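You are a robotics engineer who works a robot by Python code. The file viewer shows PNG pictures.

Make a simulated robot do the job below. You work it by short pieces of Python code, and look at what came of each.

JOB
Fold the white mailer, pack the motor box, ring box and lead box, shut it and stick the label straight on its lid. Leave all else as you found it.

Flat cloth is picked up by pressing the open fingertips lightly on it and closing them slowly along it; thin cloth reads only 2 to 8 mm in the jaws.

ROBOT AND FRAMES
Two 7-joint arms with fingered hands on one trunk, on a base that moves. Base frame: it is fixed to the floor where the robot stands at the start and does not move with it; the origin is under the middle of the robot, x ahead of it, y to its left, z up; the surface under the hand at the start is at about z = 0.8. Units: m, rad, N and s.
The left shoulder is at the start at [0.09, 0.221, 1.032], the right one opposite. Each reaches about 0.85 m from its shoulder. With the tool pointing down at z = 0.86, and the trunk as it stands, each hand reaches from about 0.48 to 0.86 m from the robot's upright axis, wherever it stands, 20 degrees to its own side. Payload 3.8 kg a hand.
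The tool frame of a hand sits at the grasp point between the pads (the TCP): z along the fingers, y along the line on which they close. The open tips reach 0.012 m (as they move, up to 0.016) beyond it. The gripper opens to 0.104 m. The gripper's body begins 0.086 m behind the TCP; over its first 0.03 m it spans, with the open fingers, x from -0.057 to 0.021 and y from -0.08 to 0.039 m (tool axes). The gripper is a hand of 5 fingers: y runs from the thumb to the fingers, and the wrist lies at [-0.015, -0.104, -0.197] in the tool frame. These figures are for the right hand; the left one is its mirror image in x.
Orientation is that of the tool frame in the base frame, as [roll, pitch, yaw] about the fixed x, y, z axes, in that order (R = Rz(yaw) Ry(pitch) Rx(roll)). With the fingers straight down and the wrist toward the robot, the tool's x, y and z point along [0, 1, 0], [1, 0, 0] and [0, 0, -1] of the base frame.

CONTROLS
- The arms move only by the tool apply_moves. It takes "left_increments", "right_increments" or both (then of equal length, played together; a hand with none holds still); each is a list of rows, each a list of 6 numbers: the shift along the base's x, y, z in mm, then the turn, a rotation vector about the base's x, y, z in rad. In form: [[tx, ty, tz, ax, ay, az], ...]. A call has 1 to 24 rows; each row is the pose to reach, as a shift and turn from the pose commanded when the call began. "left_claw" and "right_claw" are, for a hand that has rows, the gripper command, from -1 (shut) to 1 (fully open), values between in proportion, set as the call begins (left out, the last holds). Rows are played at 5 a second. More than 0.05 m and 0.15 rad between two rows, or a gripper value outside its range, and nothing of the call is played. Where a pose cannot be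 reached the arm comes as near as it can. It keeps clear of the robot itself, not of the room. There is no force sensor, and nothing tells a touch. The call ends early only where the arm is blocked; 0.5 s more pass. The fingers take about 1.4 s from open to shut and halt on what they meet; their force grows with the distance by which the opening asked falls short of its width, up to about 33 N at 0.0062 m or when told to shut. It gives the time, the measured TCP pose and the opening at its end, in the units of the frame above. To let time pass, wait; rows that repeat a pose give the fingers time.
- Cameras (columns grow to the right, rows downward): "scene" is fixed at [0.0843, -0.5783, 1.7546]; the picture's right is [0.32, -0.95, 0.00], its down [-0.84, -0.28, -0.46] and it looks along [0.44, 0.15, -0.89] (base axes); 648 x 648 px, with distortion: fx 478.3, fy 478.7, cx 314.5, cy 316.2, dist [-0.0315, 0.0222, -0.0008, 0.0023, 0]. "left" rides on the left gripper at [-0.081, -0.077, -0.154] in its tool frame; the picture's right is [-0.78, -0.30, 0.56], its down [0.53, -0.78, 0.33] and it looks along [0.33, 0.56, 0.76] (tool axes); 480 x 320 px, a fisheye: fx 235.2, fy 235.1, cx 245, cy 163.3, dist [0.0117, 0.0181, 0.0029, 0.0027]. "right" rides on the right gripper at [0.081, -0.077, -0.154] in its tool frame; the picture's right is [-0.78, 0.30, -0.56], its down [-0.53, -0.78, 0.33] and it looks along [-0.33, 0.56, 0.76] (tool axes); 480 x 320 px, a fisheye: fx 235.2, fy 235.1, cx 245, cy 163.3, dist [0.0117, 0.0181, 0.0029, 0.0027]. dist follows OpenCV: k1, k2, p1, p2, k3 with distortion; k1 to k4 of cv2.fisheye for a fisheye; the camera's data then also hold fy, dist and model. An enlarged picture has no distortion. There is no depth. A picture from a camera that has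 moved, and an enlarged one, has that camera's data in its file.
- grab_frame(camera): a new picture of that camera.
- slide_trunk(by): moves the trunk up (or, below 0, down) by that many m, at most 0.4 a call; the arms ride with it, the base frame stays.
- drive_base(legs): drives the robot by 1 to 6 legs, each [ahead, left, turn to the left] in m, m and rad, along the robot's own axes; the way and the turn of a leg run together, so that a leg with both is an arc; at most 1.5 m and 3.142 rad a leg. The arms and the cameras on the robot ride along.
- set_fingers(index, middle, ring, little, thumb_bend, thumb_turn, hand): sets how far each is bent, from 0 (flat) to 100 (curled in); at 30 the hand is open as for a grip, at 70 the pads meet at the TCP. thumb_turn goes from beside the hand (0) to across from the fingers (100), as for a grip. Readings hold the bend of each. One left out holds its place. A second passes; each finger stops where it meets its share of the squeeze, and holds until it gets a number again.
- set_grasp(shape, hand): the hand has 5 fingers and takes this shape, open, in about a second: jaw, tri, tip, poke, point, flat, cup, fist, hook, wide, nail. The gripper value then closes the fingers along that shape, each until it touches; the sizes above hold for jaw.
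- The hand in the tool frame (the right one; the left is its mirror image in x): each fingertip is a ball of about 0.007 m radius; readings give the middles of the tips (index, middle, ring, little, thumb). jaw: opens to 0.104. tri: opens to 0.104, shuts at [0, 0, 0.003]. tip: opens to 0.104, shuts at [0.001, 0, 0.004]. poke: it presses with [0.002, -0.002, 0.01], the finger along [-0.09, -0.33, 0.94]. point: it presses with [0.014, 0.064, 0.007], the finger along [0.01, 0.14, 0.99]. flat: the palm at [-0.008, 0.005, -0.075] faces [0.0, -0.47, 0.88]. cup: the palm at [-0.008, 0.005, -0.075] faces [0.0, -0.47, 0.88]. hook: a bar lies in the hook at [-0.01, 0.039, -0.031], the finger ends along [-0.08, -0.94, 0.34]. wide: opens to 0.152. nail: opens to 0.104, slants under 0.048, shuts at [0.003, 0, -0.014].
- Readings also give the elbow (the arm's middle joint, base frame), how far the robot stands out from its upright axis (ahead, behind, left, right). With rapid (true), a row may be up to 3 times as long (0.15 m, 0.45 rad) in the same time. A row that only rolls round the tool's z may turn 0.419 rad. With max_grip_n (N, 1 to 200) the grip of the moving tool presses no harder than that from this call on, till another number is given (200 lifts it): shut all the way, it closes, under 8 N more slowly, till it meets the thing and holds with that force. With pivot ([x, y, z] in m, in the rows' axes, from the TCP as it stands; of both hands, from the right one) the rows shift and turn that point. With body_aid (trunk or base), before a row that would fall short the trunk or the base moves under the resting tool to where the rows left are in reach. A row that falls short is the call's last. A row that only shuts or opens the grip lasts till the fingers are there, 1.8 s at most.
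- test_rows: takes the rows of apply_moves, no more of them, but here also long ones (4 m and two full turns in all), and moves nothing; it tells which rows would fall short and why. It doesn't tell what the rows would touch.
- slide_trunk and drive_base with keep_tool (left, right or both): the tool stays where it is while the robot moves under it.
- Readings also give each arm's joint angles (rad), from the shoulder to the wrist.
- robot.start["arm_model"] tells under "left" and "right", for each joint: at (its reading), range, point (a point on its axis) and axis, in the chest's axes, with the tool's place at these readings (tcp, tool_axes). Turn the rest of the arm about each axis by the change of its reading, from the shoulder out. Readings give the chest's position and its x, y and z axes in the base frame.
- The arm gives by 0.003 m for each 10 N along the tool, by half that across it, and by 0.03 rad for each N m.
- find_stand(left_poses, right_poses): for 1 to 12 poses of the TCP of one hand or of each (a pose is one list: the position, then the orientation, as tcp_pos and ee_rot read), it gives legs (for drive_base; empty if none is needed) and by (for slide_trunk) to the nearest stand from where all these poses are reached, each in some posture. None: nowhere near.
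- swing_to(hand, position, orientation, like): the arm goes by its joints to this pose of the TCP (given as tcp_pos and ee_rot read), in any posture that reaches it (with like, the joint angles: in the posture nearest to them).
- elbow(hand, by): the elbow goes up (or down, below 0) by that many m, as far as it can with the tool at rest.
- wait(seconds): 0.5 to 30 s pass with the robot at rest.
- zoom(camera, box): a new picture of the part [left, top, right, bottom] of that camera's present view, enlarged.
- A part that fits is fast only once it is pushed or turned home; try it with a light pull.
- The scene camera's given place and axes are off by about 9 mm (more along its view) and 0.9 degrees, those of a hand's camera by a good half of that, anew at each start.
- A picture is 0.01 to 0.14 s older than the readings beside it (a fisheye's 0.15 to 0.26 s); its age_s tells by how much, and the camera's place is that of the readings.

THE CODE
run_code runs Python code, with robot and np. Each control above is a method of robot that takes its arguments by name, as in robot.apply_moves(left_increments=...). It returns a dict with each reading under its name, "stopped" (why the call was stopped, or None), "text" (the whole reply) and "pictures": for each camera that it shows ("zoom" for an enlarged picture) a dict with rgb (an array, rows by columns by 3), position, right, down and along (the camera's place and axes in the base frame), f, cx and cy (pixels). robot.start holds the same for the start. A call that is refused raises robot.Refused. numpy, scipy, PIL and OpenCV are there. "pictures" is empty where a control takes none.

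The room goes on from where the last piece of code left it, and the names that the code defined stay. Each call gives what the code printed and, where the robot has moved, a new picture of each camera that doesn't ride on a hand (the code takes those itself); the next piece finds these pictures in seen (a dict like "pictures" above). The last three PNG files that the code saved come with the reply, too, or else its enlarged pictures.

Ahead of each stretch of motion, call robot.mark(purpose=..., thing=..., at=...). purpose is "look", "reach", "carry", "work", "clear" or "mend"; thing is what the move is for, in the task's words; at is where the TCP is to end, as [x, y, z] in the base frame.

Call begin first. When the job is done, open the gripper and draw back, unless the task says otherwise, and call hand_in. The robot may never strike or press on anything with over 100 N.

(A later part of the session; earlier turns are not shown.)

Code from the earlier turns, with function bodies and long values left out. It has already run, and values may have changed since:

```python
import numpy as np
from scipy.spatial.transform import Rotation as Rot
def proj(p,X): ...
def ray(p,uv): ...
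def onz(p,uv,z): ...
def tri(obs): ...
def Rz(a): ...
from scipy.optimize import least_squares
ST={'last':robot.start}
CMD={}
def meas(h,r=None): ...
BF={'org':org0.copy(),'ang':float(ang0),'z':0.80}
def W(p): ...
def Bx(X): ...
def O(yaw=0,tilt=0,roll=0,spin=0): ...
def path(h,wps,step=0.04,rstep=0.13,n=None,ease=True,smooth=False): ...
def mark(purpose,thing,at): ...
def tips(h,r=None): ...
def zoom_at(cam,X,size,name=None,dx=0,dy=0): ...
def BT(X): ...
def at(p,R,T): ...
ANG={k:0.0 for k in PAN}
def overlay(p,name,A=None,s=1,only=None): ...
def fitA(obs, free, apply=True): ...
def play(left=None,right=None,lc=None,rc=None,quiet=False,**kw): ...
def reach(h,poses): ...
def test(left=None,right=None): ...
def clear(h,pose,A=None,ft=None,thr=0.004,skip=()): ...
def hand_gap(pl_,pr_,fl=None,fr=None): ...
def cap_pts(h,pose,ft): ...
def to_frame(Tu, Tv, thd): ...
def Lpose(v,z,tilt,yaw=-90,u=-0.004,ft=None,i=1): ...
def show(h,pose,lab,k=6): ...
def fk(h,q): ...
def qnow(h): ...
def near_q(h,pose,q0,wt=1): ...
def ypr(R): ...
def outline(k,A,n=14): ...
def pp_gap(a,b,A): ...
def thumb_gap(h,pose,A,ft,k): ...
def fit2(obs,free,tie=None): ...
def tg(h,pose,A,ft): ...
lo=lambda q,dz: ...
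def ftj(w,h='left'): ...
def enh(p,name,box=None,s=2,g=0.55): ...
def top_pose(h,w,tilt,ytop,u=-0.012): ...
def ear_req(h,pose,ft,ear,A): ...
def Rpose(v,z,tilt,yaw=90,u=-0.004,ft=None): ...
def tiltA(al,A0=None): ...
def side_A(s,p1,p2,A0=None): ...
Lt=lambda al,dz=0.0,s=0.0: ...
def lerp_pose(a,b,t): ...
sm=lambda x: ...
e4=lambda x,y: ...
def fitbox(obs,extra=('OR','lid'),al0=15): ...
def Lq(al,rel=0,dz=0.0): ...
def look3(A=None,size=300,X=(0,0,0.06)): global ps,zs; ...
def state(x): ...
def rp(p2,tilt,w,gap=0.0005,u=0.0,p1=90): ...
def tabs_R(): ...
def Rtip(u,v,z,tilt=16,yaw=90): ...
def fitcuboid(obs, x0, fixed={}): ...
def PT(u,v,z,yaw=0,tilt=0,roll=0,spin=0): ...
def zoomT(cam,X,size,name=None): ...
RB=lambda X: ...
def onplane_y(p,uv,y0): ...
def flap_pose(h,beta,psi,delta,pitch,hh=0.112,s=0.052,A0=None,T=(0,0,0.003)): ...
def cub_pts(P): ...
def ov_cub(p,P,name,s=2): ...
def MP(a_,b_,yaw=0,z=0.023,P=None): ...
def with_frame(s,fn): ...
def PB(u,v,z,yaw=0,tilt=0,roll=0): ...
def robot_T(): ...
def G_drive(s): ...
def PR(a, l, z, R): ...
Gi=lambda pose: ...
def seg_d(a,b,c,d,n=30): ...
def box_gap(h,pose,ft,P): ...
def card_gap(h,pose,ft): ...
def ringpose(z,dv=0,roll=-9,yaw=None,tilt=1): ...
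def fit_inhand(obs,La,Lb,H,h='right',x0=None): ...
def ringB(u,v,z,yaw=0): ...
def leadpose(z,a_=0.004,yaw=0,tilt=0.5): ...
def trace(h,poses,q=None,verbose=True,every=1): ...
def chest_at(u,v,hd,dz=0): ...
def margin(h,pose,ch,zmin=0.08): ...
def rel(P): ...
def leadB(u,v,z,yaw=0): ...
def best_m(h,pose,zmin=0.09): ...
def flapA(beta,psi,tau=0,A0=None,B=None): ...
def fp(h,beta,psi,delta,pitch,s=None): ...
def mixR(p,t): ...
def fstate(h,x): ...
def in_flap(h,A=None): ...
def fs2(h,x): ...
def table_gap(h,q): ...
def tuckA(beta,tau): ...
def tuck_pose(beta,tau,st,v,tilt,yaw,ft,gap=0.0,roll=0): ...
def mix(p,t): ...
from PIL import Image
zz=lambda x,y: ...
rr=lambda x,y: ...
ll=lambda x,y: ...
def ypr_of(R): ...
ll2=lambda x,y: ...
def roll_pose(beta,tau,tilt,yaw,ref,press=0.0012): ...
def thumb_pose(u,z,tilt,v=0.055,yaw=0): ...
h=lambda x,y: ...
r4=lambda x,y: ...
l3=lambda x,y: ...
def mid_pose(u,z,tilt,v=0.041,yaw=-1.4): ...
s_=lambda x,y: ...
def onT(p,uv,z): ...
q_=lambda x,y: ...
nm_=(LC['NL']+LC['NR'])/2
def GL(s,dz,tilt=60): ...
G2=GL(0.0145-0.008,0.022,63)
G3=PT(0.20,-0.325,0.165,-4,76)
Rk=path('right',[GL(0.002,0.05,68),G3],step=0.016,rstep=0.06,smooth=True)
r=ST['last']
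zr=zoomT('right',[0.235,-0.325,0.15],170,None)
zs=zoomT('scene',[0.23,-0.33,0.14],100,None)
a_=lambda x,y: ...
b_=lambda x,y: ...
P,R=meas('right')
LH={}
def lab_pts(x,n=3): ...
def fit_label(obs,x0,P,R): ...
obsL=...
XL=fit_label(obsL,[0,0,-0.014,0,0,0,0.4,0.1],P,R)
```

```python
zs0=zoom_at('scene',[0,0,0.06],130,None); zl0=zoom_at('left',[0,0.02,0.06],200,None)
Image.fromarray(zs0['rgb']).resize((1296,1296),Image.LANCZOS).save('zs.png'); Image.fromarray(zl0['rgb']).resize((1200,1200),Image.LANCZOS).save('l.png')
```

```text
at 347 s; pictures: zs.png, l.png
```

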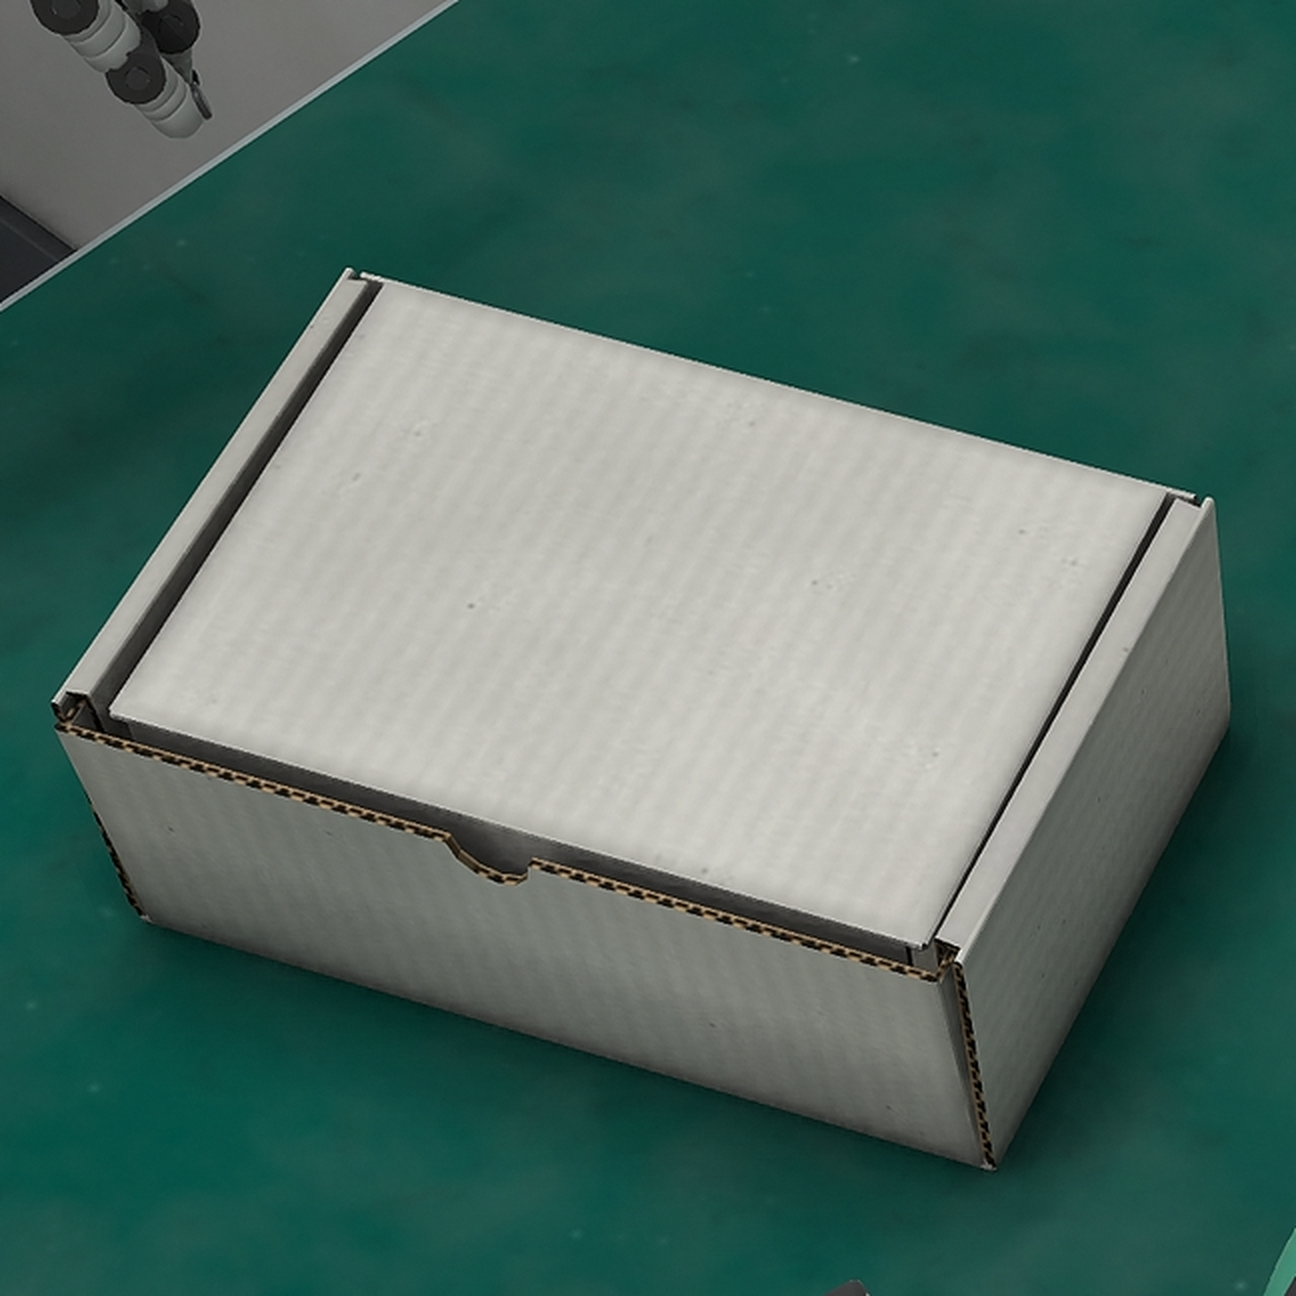

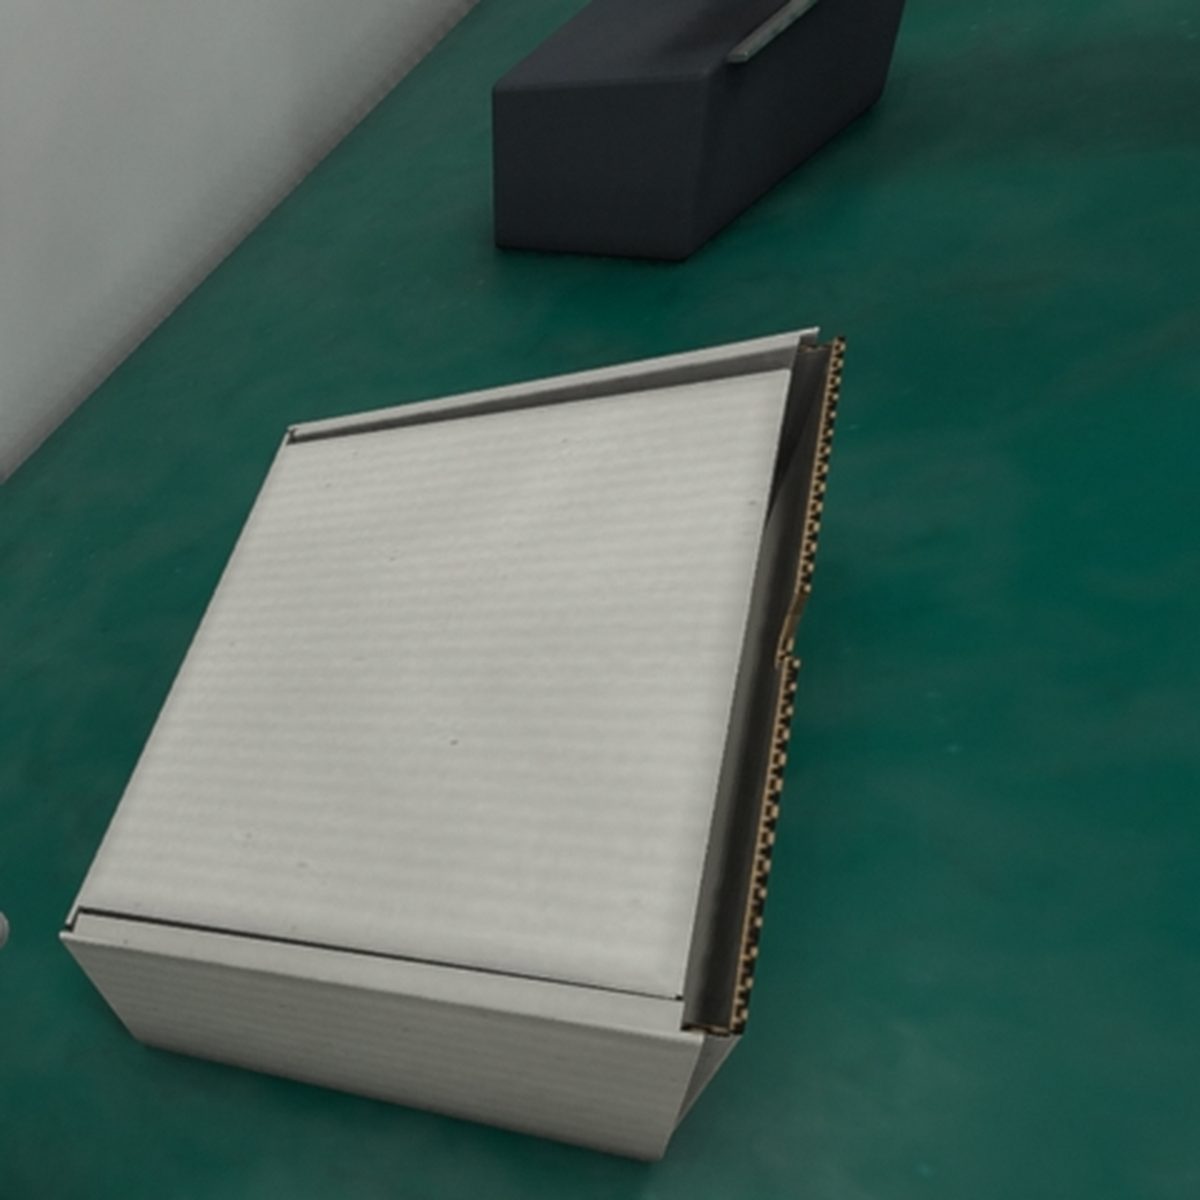

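```python
obs=[(zs0,h(348,270),'OL',(0.081,0.201)),(zs0,h(1211,499),'OR',(0.081,-0.201)),(zs0,h(962,961),'OR',(-0.081,-0.201)),(zs0,h(55,699),'OL',(-0.081,0.201)),(zs0,h(995,1167),'OR',(-0.081,-0.121)),(zs0,h(143,918),'OL',(-0.081,0.121)),(zs0,h(111,715),'lid',(0.314,0.111)),(zs0,h(924,946),'lid',(0.314,-0.111)),(zs0,h(60,728),'F',(-0.1578,0.119)),(zs0,h(938,977),'F',(-0.1578,-0.119)),
(zl0,q_(62,934),'OL',(0.081,0.201)),(zl0,q_(704,1036),'OL',(-0.081,0.201)),(zl0,q_(818,329),'OR',(-0.081,-0.201)),(zl0,q_(291,427),'OR',(0.081,-0.201)),(zl0,q_(790,370),'lid',(0.314,-0.111)),(zl0,q_(684,998),'lid',(0.314,0.111)),(zl0,q_(841,338),'F',(-0.1578,-0.119)),(zl0,q_(740,1032),'F',(-0.1578,0.119))]
A=fitA(obs,['du','dv','th','lid','F'])
for nm,a,b in (('lidFL',(111,715),(684,998)),('lidFR',(924,946),(790,370)),('OLb',(348,270),(62,934)),('ORb',(1211,499),(291,427)),('OLf',(55,699),(704,1036)),('ORf',(962,961),(818,329))):
    X,e=tri([(zs0,np.array(h(*a))),(zl0,np.array(q_(*b)))]); print(nm,Bx(X).round(4),e)
def label_pose(XL,u,z,tilt,v=-0.020):
    Q=lab_pts(XL); mid=Q[3].mean(0); e=Q[3,0]-Q[3,1]; e/=np.linalg.norm(e)
    f=lambda x:(Rz(-BF['ang'])@O(x[0],tilt,x[1])@e)[[0,2]]
    x=least_squares(f,[0,0]).x; return at([u,v,z],O(x[0],tilt,x[1]),mid),x
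H1,x=label_pose(XL,0.058,0.081+0.016,75); print(x,Bx(H1[0]),clear('right',H1,thr=0.04),hand_gap(CMD['left'],H1))
P0,R0=CMD['right']
Rl_=path('right',[((P0+H1[0])/2+np.array([0,0,0.008]),lerp_pose((P0,R0),H1,0.55)[1]),H1],step=0.034,rstep=0.1,smooth=True); print(len(Rl_)); test(right=Rl_)
print([round(float(Bx(lab_pts(XL).reshape(-1,3)@p[1].T+p[0])[:,2].min()),3) for p in Rl_])
qs=trace('right',Rl_,verbose=False); print([table_gap('right',q)[1] for q in qs[::3]],qs[-1].round(2))
```

```text
{'du': -1.1, 'dv': -0.3, 'th': 0.2, 'lid': 90.8, 'F': 85.1} res mm [1.6 2.8 2.8 1.  1.5 0.7 1.3 1.1 1.2 0.3 2.7 1.9 1.7 2.7 1.2 0.5 2.3 0.1]
frame in T [0.1526 0.0119 0.0007] 25.165060175957937
lidFL [-0.0762  0.1105  0.0748] [array([-0.5,  0.7]), array([-0.6, -0.5])]
lidFR [-0.076  -0.11    0.0745] [array([-0.3,  0.8]), array([-0.5, -0.2])]
OLb [0.0802 0.1219 0.0794] [array([-0.1,  1.1]), array([-0.5, -0.4])]
ORb [ 0.0805 -0.1224  0.0784] [array([-0.4,  1.9]), array([-0.8, -0.4])]
OLf [-0.0804  0.122   0.0805] [array([-0.3,  0.5]), array([-0.5, -0.4])]
ORf [-0.0805 -0.1222  0.0784] [array([-0.7,  1.4]), array([-1. , -0.4])]
[-1.6471  1.4608] [-0.029  -0.0211  0.1487]  i3-i3 175
11
right d 0.324..0.372 step 0.032 0.053 every row is in reach
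[0.113, 0.113, 0.113, 0.113, 0.113, 0.113, 0.111, 0.108, 0.104, 0.101, 0.097]
[[0.157, 0.137, 0.077], [0.136, 0.116, 0.078], [0.11, 0.09, 0.077], [0.083, 0.063, 0.068]] [ 1.31  0.74 -1.44  2.06 -0.88 -1.23  1.77]
at 347 s; pictures: scene
```

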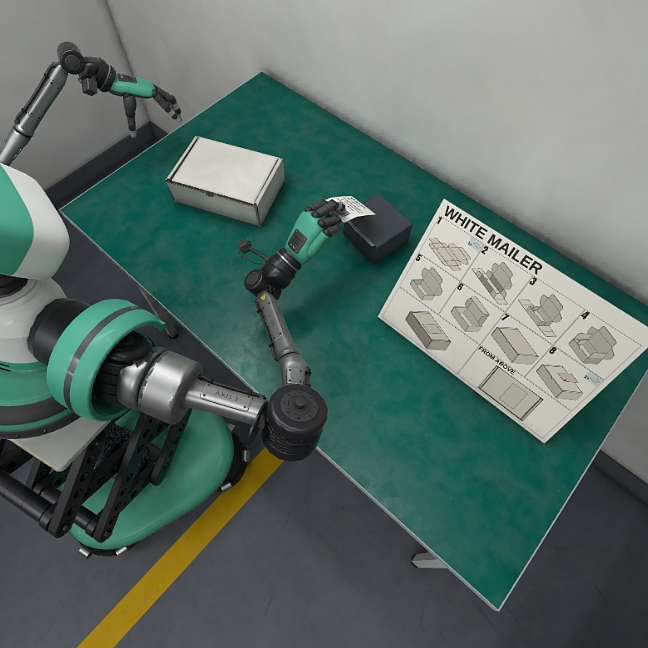

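```python
ftO=ftj(0.104)
def Lp(u,v,z,yaw=-72,tilt=-6,roll=0): return at([u,v,z],O(yaw,tilt,roll),(ftO[0]+ftO[1])/2)
LP0=Lp(0.04,0.05,0.122); LP1=Lp(0.04,-0.02,0.088)
print(reach('left',[LP0,LP1]),Bx(ftO@LP1[1].T+LP1[0]).round(3),hand_gap(LP0,H1),hand_gap(LP1,H1))
Ll=path('left',[LP0],n=len(Rl_)); test(left=Ll+[LP1]); print([clear('left',p,thr=0.015) for p in Ll])
H1,x=label_pose(XL,0.058,0.0795+0.014,75)
Rl_=path('right',[((P0+H1[0])/2+np.array([0,0,0.008]),lerp_pose((P0,R0),H1,0.55)[1]),H1],n=11,smooth=True)
mark('carry','label',H1[0])
play(left=Ll,right=Rl_)
r=ST['last']; print(r['right_bend'],r['right_fingertips'])
zr=zoom_at('right',[0.01,-0.02,0.11],190,None); zs=zoom_at('scene',[0,-0.01,0.10],130,None); zl_=zoom_at('left',[0.0,-0.02,0.10],190,None)
Image.fromarray(zr['rgb']).resize((960,960),Image.LANCZOS).save('r.png'); Image.fromarray(zs['rgb']).resize((1296,1296),Image.LANCZOS).save('zs.png'); Image.fromarray(zl_['rgb']).resize((960,960),Image.LANCZOS).save('l.png')
```

```text
[0.5514 0.5674] [[ 0.032 -0.023  0.088]
 [ 0.048 -0.017  0.088]
 [ 0.065 -0.013  0.091]
 [ 0.079 -0.008  0.111]
 [ 0.001  0.092  0.102]] i2-i3 65 palm-i2 30
left d 0.512..0.567 step 0.078 0.052 every row is in reach
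['', '', '', '', '', '', '', '', '', '', '']
left tcp [0.019  0.1044 0.1309] err mm [-0.7 -0.3 -0.8] rot [ 0.001  0.006 -0.001] w 0.1037 q [ 1.61  0.35 -0.78  1.16  1.3  -1.61 -0.46] elb [-0.23  0.37  0.19]
right tcp [-0.0276 -0.0202  0.1431] err mm [ 1.4  0.9 -2.1] rot [-0.004 -0.004 -0.001] w 0.0002 q [ 1.26  0.72 -1.4   2.04 -0.91 -1.22  1.76] elb [-0.41 -0.31  0.11]
[70.0, 70.0, 100.0, 100.0, 70.0, 100.0] [[0.0092, 0.0061, 0.0032], [-0.009, 0.0076, 0.0028], [-0.0246, -0.0038, -0.0659], [-0.0367, -0.0063, -0.0708], [-0.0014, -0.0041, 0.0031]]
at 349 s; pictures: scene, r.png, zs.png, l.png
```

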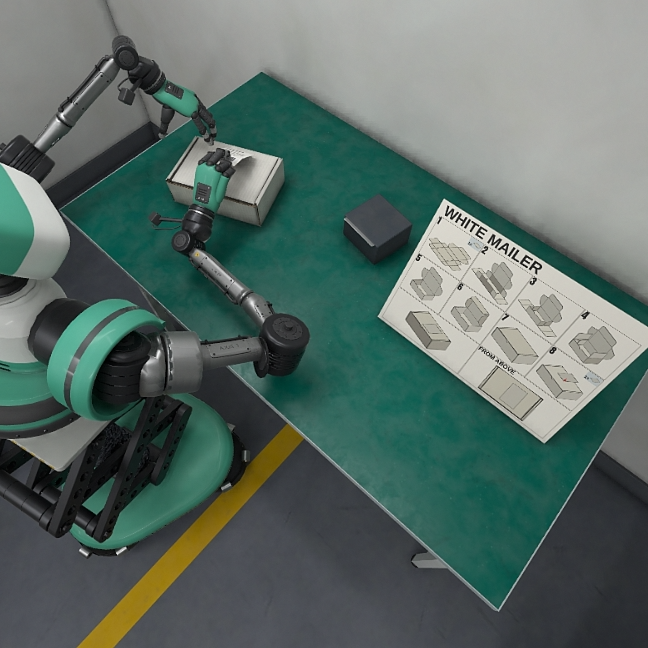

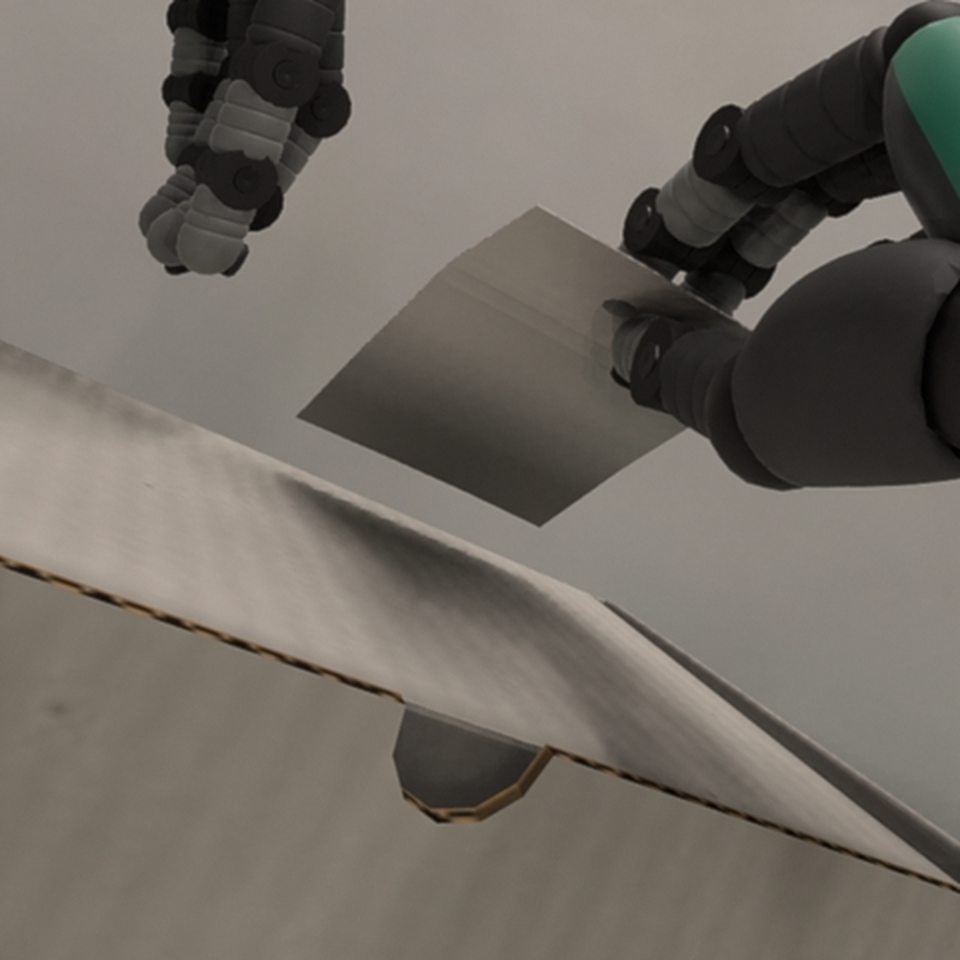

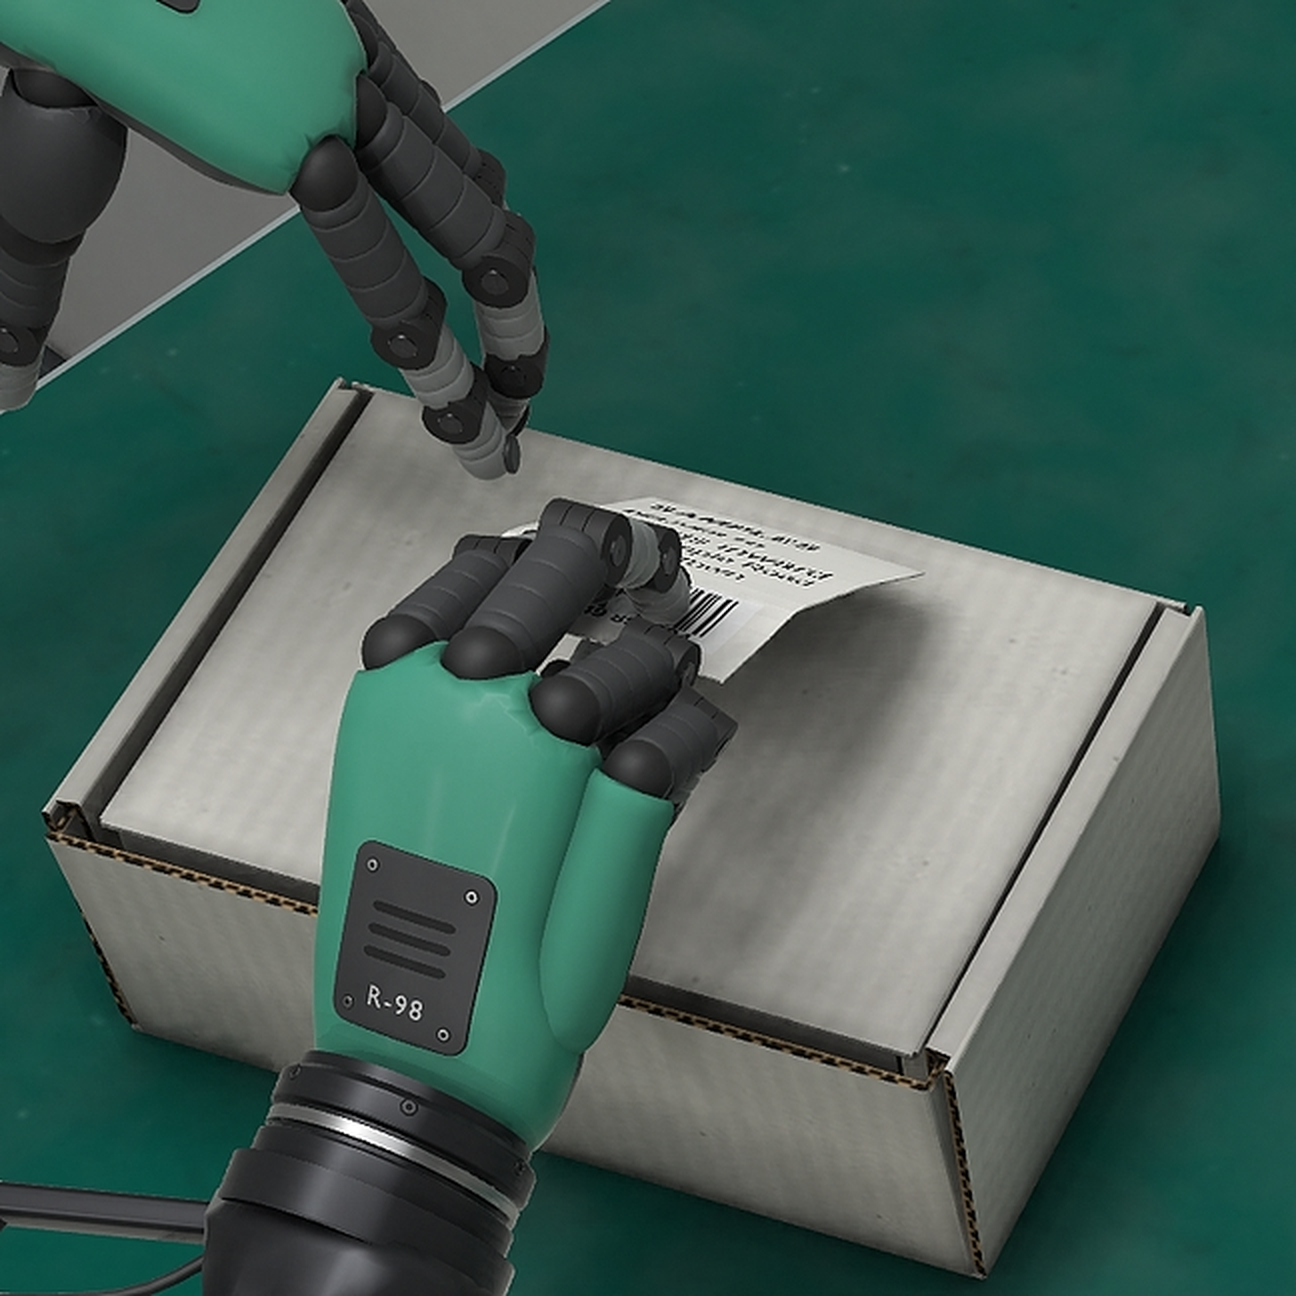

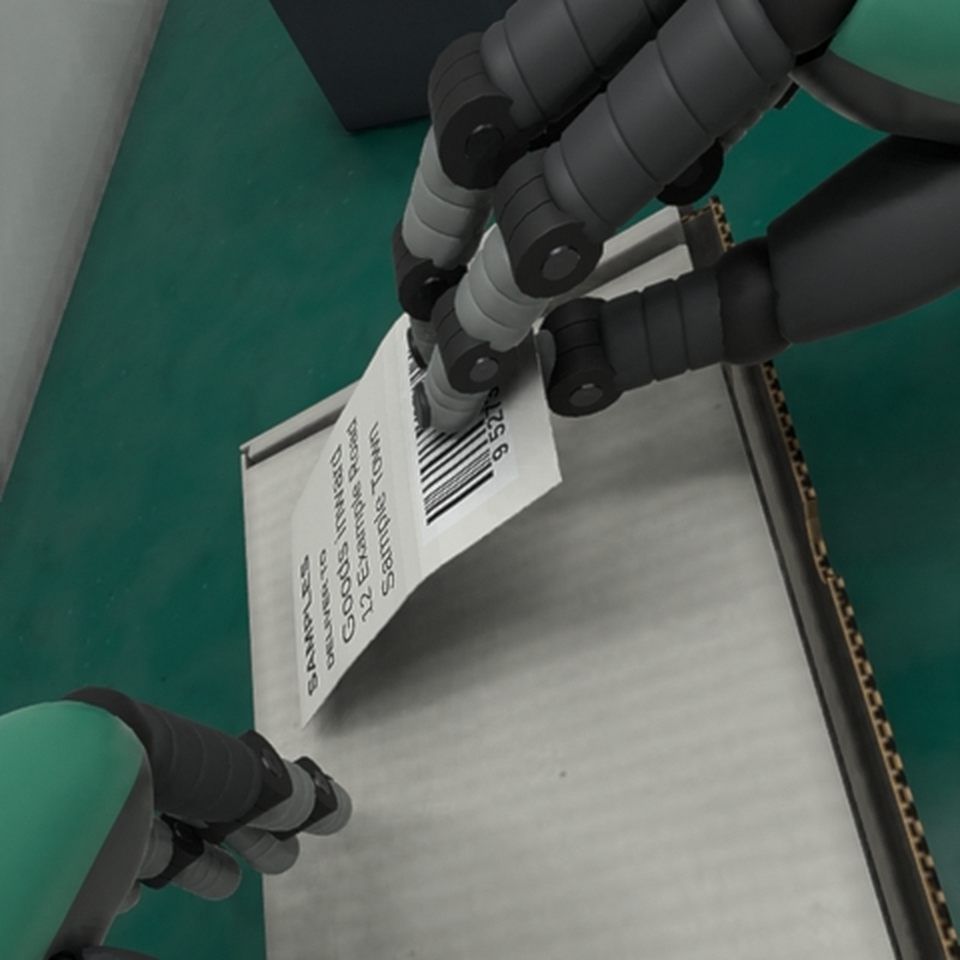

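```python
hh=lambda x,y:np.array(h(x,y))
pts={'FL':[(zs,(650,497)),(zr,(297,416)),(zl_,(303,728))],'FR':[(zs,(925,573)),(zr,(540,527)),(zl_,(292,514))],'NL':[(zr,(537,206)),(zl_,(562,483))],'NR':[(zs,(719,685)),(zl_,(496,222))],
'H1L':[(zr,(448,266)),(zl_,(426,578))],'H1R':[(zs,(797,612)),(zl_,(394,324))],'ORb':[(zs,(1202,608)),(zl_,(240,446))],'ORf':[(zs,(950,1072)),(zl_,(674,207))],'notchL':[(zr,(405,700)),(zl_,(826,580))],'tDIP':[(zr,(655,352)),(zl_,(587,393))],'iDIP':[(zr,(645,215)),(zl_,(484,371))]}
P,R=meas('right'); M={}
for k,v in pts.items():
    X,e=tri([(p,hh(*uv)) for p,uv in v]); M[k]=Bx(X); print(k,Bx(X).round(4),'tool',(R.T@(X-P)).round(4),[x.tolist() for x in e])
for a,b in (('FL','FR'),('H1L','H1R'),('NL','NR')):
    d=M[a]-M[b]; print(a,b,'len %.4f yaw %.1f roll %.1f'%(np.linalg.norm(d),-np.degrees(np.arctan2(d[0],d[1])),np.degrees(np.arcsin(d[2]/np.linalg.norm(d)))),((M[a]+M[b])/2).round(4))
# scene-only check of the far edge's direction, at the triangulated heights
for cam,A_,B_ in ((zs,(650,497),(925,573)),(zl_,(303,728),(292,514))):
    a=Bx(onz(cam,[hh(*A_)],W(M['FL'])[2])[0]); b=Bx(onz(cam,[hh(*B_)],W(M['FR'])[2])[0]); print(a.round(4),b.round(4),-np.degrees(np.arctan2((a-b)[0],(a-b)[1])).round(1))
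a=Bx(onz(zs,[hh(339,380)],W([0,0,0.0795])[2])[0]); b=Bx(onz(zs,[hh(1202,608)],W([0,0,0.0795])[2])[0]); print('box back',a.round(4),b.round(4),-np.degrees(np.arctan2((a-b)[0],(a-b)[1])).round(1))
```

```text
FL [0.0524 0.0157 0.095 ] tool [ 0.0372 -0.0272  0.0887] [[0.3, 4.1], [13.2, -2.2], [-0.2, 11.0]]
FR [ 0.0515 -0.0599  0.0949] tool [-0.0383 -0.0254  0.0897] [[-1.2, 3.8], [11.9, -2.2], [-2.1, 10.9]]
NL [-0.0436  0.0178  0.1494] tool [ 0.0376  0.001  -0.0179] [[14.5, -1.8], [-0.8, 14.9]]
NR [-0.0452 -0.0586  0.1516] tool [-0.0387  0.0049 -0.0183] [[2.3, -3.5], [4.5, 0.8]]
H1L [-0.0088  0.0169  0.137 ] tool [ 0.0374 -0.0022  0.0189] [[14.3, -1.0], [0.9, 13.9]]
H1R [-0.0123 -0.0609  0.1421] tool [-0.0403  0.0041  0.0161] [[-0.2, 0.9], [-0.7, -0.1]]
ORb [ 0.0786 -0.1235  0.0805] tool [-0.1014 -0.0305  0.1211] [[-0.5, 2.0], [-1.3, -0.2]]
ORf [-0.0796 -0.1222  0.0785] tool [-0.1049 -0.0727 -0.0314] [[1.2, -1.1], [1.4, 0.3]]
notchL [-0.0846  0.0173  0.0788] tool [ 0.0343 -0.0776 -0.0396] [[22.7, -3.5], [0.0, 11.7]]
tDIP [-0.0496 -0.0132  0.1359] tool [ 0.0061 -0.0127 -0.0196] [[13.1, -2.6], [-1.8, 12.9]]
iDIP [-0.0357 -0.0056  0.1614] tool [ 0.0147  0.0153 -0.0128] [[11.6, -2.4], [-1.5, 14.0]]
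FL FR len 0.0756 yaw -0.7 roll 0.1 [ 0.0519 -0.0221  0.0949]
H1L H1R len 0.0780 yaw -2.5 roll -3.8 [-0.0106 -0.022   0.1395]
NL NR len 0.0764 yaw -1.2 roll -1.6 [-0.0444 -0.0204  0.1505]
[0.0548 0.017  0.095 ] [ 0.054  -0.0595  0.0949] -0.6
[0.0516 0.0089 0.095 ] [ 0.0492 -0.0673  0.0949] -1.8
box back [0.0807 0.1219 0.0795] [ 0.0809 -0.1228  0.0795] 0.0
at 349 s; pictures: none, as the robot has not moved
```

```python
zr_old=zr
zr=zoom_at('right',[0.01,-0.02,0.11],190,None); zs=zoom_at('scene',[0,-0.01,0.10],130,None); zl_=zoom_at('left',[0.0,-0.02,0.10],190,None)
print(Bx(zr['position'])-Bx(zr_old['position']),zr['cx'],zr_old['cx'],zr['cy'],zr_old['cy'])
Image.fromarray(zr['rgb']).resize((960,960),Image.LANCZOS).save('r.png'); Image.fromarray(zs['rgb']).resize((1296,1296),Image.LANCZOS).save('zs.png'); Image.fromarray(zl_['rgb']).resize((960,960),Image.LANCZOS).save('l.png')
```

```text
[0. 0. 0.] 326.9 326.9 73.4 73.4
at 349 s; pictures: r.png, zs.png, l.png
```

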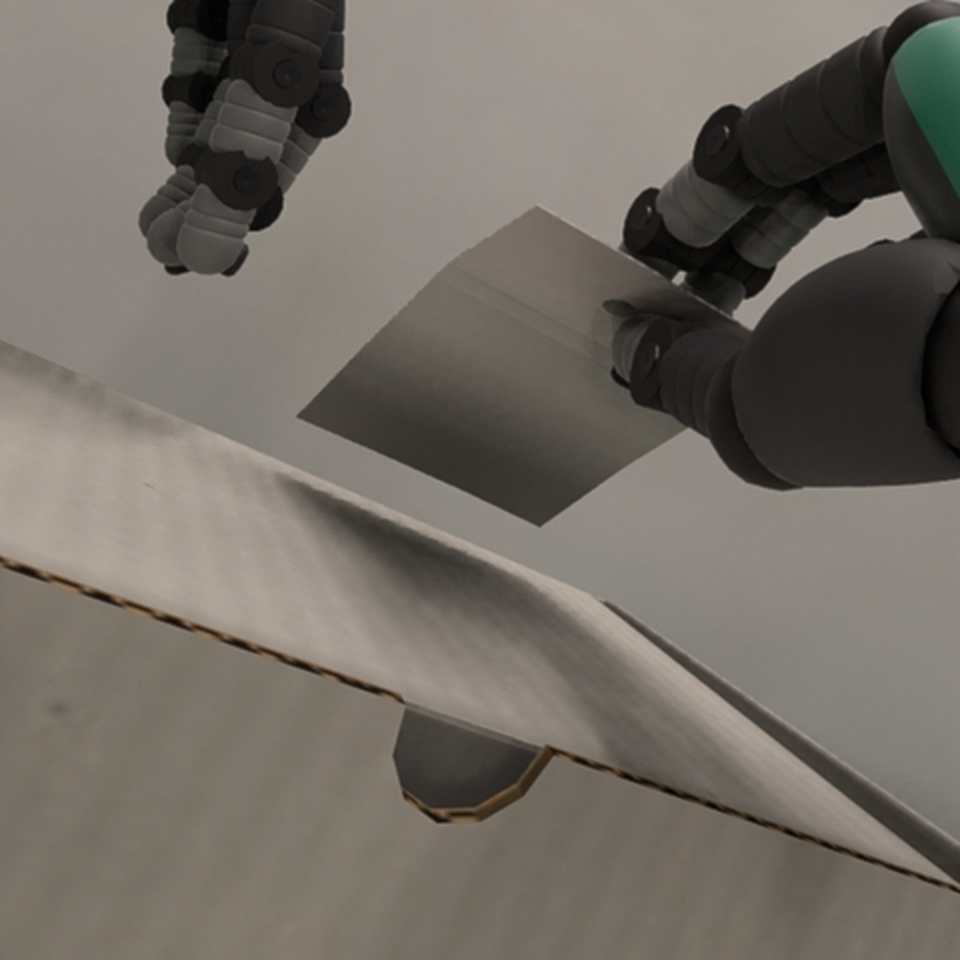

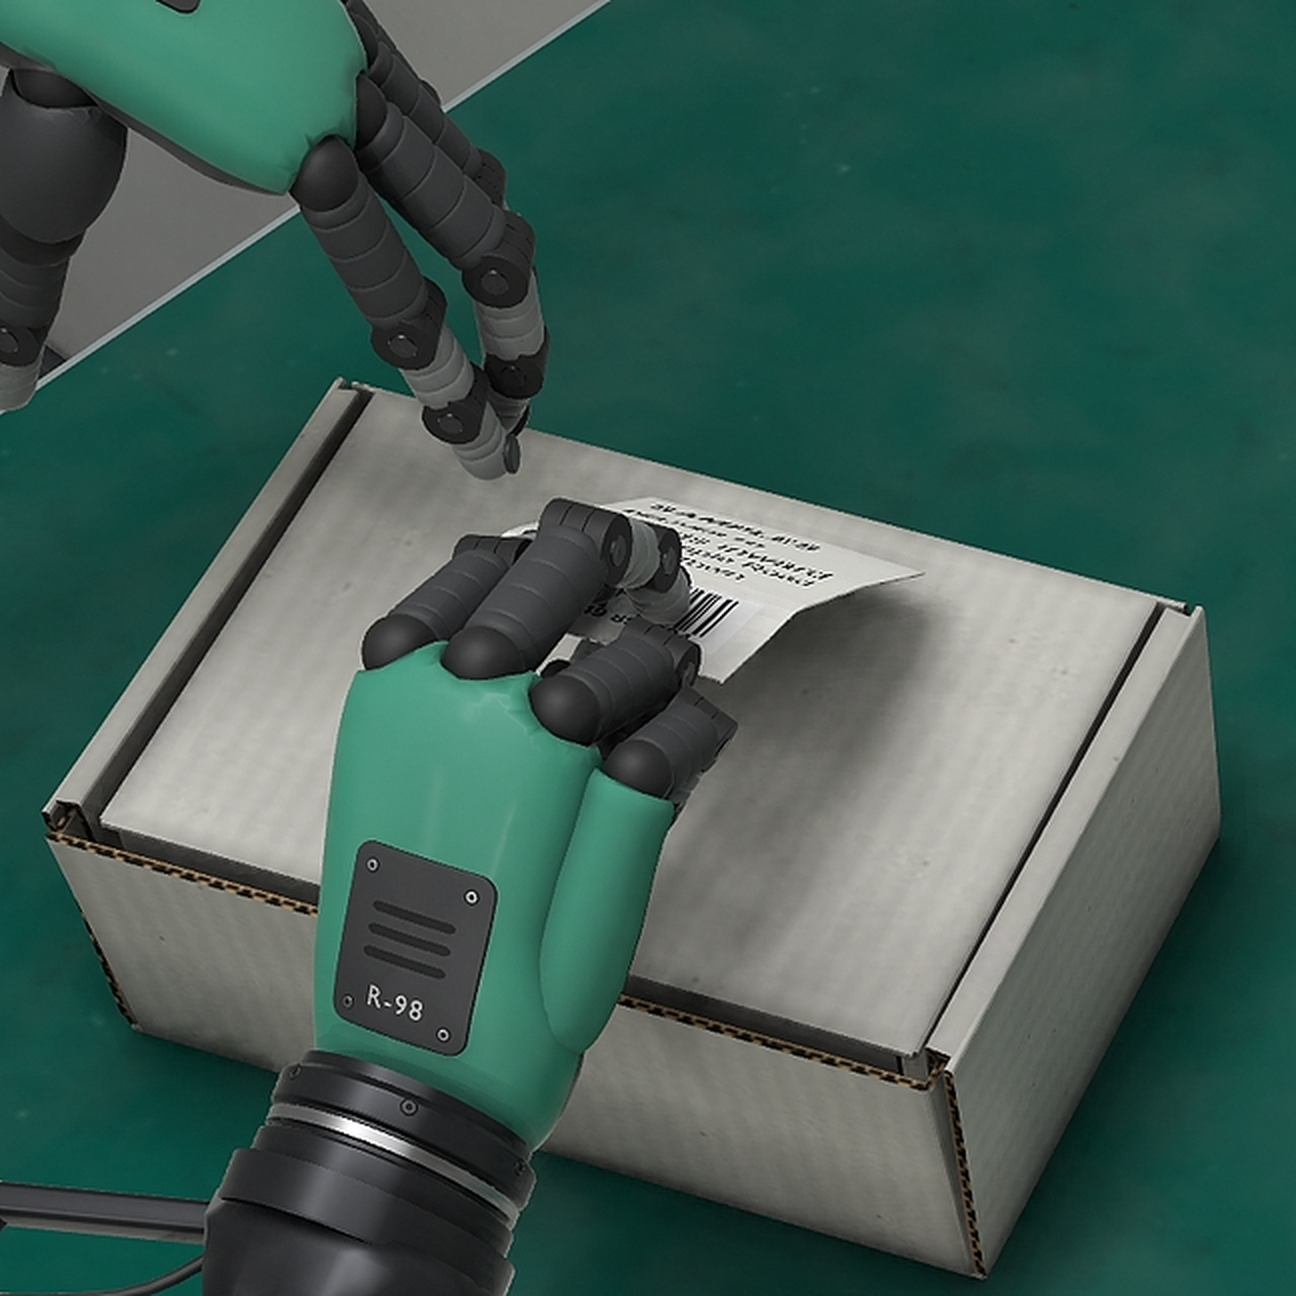

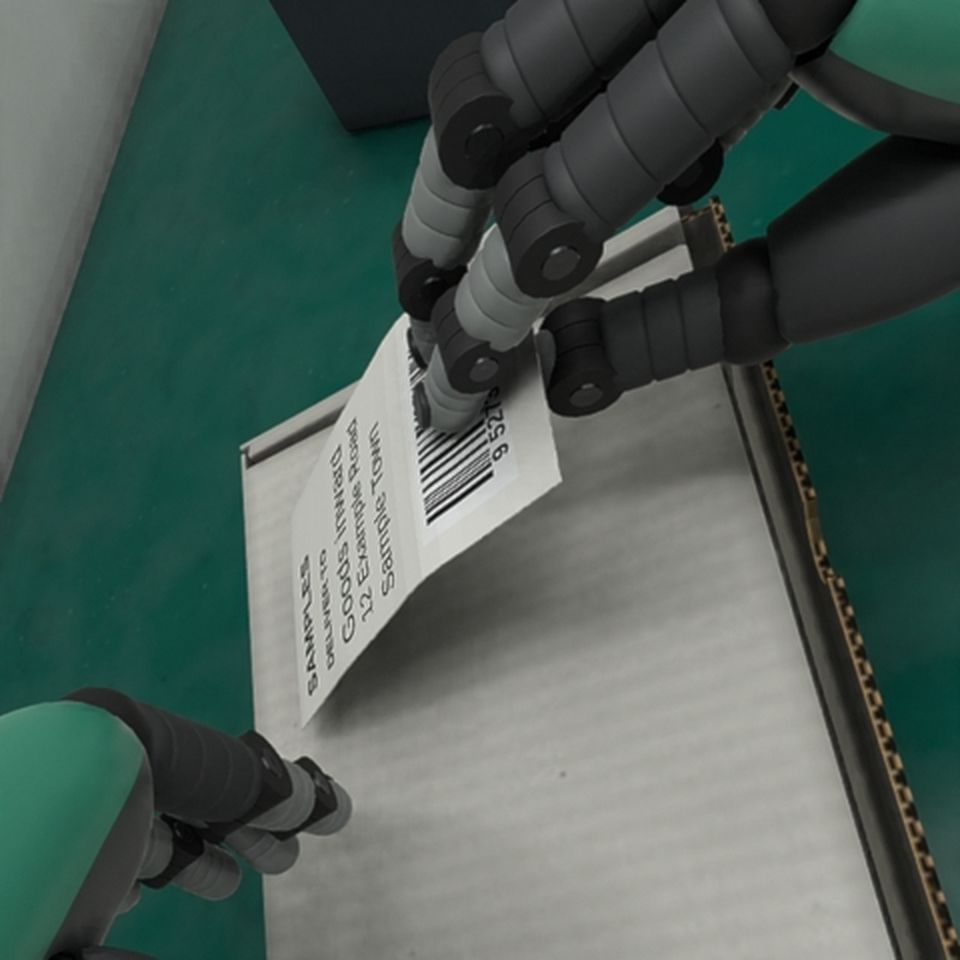

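```python
def bundle(cams,known,unk,lens=()):
    # cams: dict name->picture; known: (cam,uv,box point); unk: name->[(cam,uv)]; each camera may shift and turn a little
    cn=list(cams); un=list(unk); X0=[Bx(tri([(cams[c],hh(*uv)) for c,uv in unk[k]])[0]) for k in un]
    def res_of(x,c,uv,X):
        i=cn.index(c); p=cams[c]; d=Rot.from_rotvec(x[6*i+3:6*i+6]).apply(ray(p,[hh(*uv)])[0]); y=W(X)-(p['position']+x[6*i:6*i+3]); return (y-d*(y@d))/0.0006
    def f(x):
        U=x[6*len(cn):].reshape(-1,3); r=[res_of(x,c,uv,X) for c,uv,X in known]+[res_of(x,c,uv,U[j]) for j,k in enumerate(un) for c,uv in unk[k]]
        r+=[x[6*i:6*i+6]/([0.004]*3+[0.008]*3) for i in range(len(cn))]+[[(np.linalg.norm(U[un.index(a)]-U[un.index(b)])-L)/0.0004] for a,b,L in lens]
        return np.concatenate(r)
    s=least_squares(f,np.r_[np.zeros(6*len(cn)),np.ravel(X0)],x_scale=0.001); U=s.x[6*len(cn):].reshape(-1,3)
    print('rms',np.sqrt(np.mean(s.fun**2)).round(2),'max',np.abs(s.fun).max().round(1)); return dict(zip(un,U))
cams=dict(s=zs,r=zr,l=zl_)
known=[('s',(339,380),(0.0808,0.122,0.0805)),('s',(1202,608),(0.0808,-0.122,0.0805)),('s',(950,1072),(-0.0808,-0.122,0.0805)),('s',(44,808),(-0.0808,0.122,0.0805)),('s',(983,1276),(-0.0808,-0.122,0.0)),('s',(133,1027),(-0.0808,0.122,0.0)),('l',(240,446),(0.0808,-0.122,0.0805)),('l',(674,207),(-0.0808,-0.122,0.0805)),('r',(607,601),(0.0808,-0.122,0.0805))]
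unk={'FL':[('s',(650,497)),('r',(297,416)),('l',(303,728))],'FR':[('s',(925,573)),('r',(540,527)),('l',(292,514))],'NL':[('r',(537,206)),('l',(562,483))],'NR':[('s',(719,685)),('l',(496,222))],'H1L':[('r',(448,266)),('l',(426,578))],
'notchL':[('r',(405,700)),('l',(826,580))],'notchR':[('r',(552,748)),('l',(808,490))],'tDIP':[('r',(655,352)),('l',(587,393))],'iDIP':[('r',(645,215)),('l',(484,371))],'tPIP':[('r',(755,425)),('l',(745,303))],'lidFR':[('s',(915,1057)),('l',(686,245))],'LiDIP':[('s',(452,422)),('r',(247,180))]}
M=bundle(cams,known,unk,[('FL','FR',0.0765),('NL','NR',0.0765)])
for k,X in M.items(): print(k,X.round(4),'tool',(R.T@(W(X)-P)).round(4))
for a,b in (('FL','FR'),('NL','NR')):
    d=M[a]-M[b]; print(a,b,'yaw %.1f roll %.1f'%(-np.degrees(np.arctan2(d[0],d[1])),np.degrees(np.arcsin(d[2]/np.linalg.norm(d)))),((M[a]+M[b])/2).round(4))
print(tips('right').round(4),tips('left').round(4))
```

```text
rms 1.44 max 4.1
FL [0.0492 0.0123 0.0985] tool [ 0.0337 -0.0246  0.0849]
FR [ 0.0479 -0.0641  0.0985] tool [-0.0426 -0.0226  0.0854]
NL [-0.0491  0.0162  0.1534] tool [ 0.036   0.0035 -0.0243]
NR [-0.0466 -0.0598  0.152 ] tool [-0.0399  0.0049 -0.0197]
H1L [-0.0129  0.0135  0.1406] tool [0.034  0.0003 0.0141]
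notchL [-0.0885  0.0152  0.0844] tool [ 0.0323 -0.0732 -0.0447]
notchR [-0.0898 -0.0074  0.0856] tool [ 0.0097 -0.0717 -0.0458]
tDIP [-0.0549 -0.0155  0.1401] tool [ 0.0038 -0.01   -0.0257]
iDIP [-0.041  -0.0083  0.1649] tool [ 0.0119  0.0174 -0.0188]
tPIP [-0.0865 -0.0206  0.1349] tool [-0.0024 -0.0229 -0.0548]
lidFR [-0.0789 -0.1111  0.076 ] tool [-0.0939 -0.0752 -0.0303]
LiDIP [0.0233 0.0506 0.1379] tool [0.0721 0.0059 0.0489]
FL FR yaw -1.0 roll -0.1 [ 0.0486 -0.0259  0.0985]
NL NR yaw 1.9 roll 1.1 [-0.0479 -0.0218  0.1527]
[[-0.0227 -0.0112  0.1483]
 [-0.0233 -0.0295  0.1495]
 [-0.0931 -0.0431  0.1556]
 [-0.0988 -0.055   0.1542]
 [-0.0257 -0.0215  0.1383]] [[0.0312 0.048  0.122 ]
 [0.0474 0.052  0.1206]
 [0.0633 0.0563 0.1228]
 [0.0777 0.0613 0.1433]
 [0.0004 0.1614 0.1349]]
at 349 s; pictures: none, as the robot has not moved
```

```python
from PIL import ImageDraw
def draw_tips(p,name,s=2,extra=()):
    overlay(p,name,A=ANG,s=s); im=Image.open(name).convert('RGB'); d=ImageDraw.Draw(im)
    for hnd,col in (('left','yellow'),('right','cyan')):
        for X in tips(hnd):
            c=(proj(p,W(X))+0.5)*s-0.5; rr_=0.007*p['f']/np.linalg.norm(W(X)-p['position'])*s
            if np.all(np.abs(c)<5000): d.ellipse([c[0]-rr_,c[1]-rr_,c[0]+rr_,c[1]+rr_],outline=col)
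    for X in extra:
        c=(proj(p,W(X))+0.5)*s-0.5; d.ellipse([c[0]-3,c[1]-3,c[0]+3,c[1]+3],outline='magenta')
    im.save(name)
draw_tips(zr,'r.png'); draw_tips(zl_,'l.png'); draw_tips(zs,'zs.png')
```

```text
at 349 s; pictures: r.png, l.png, zs.png
```

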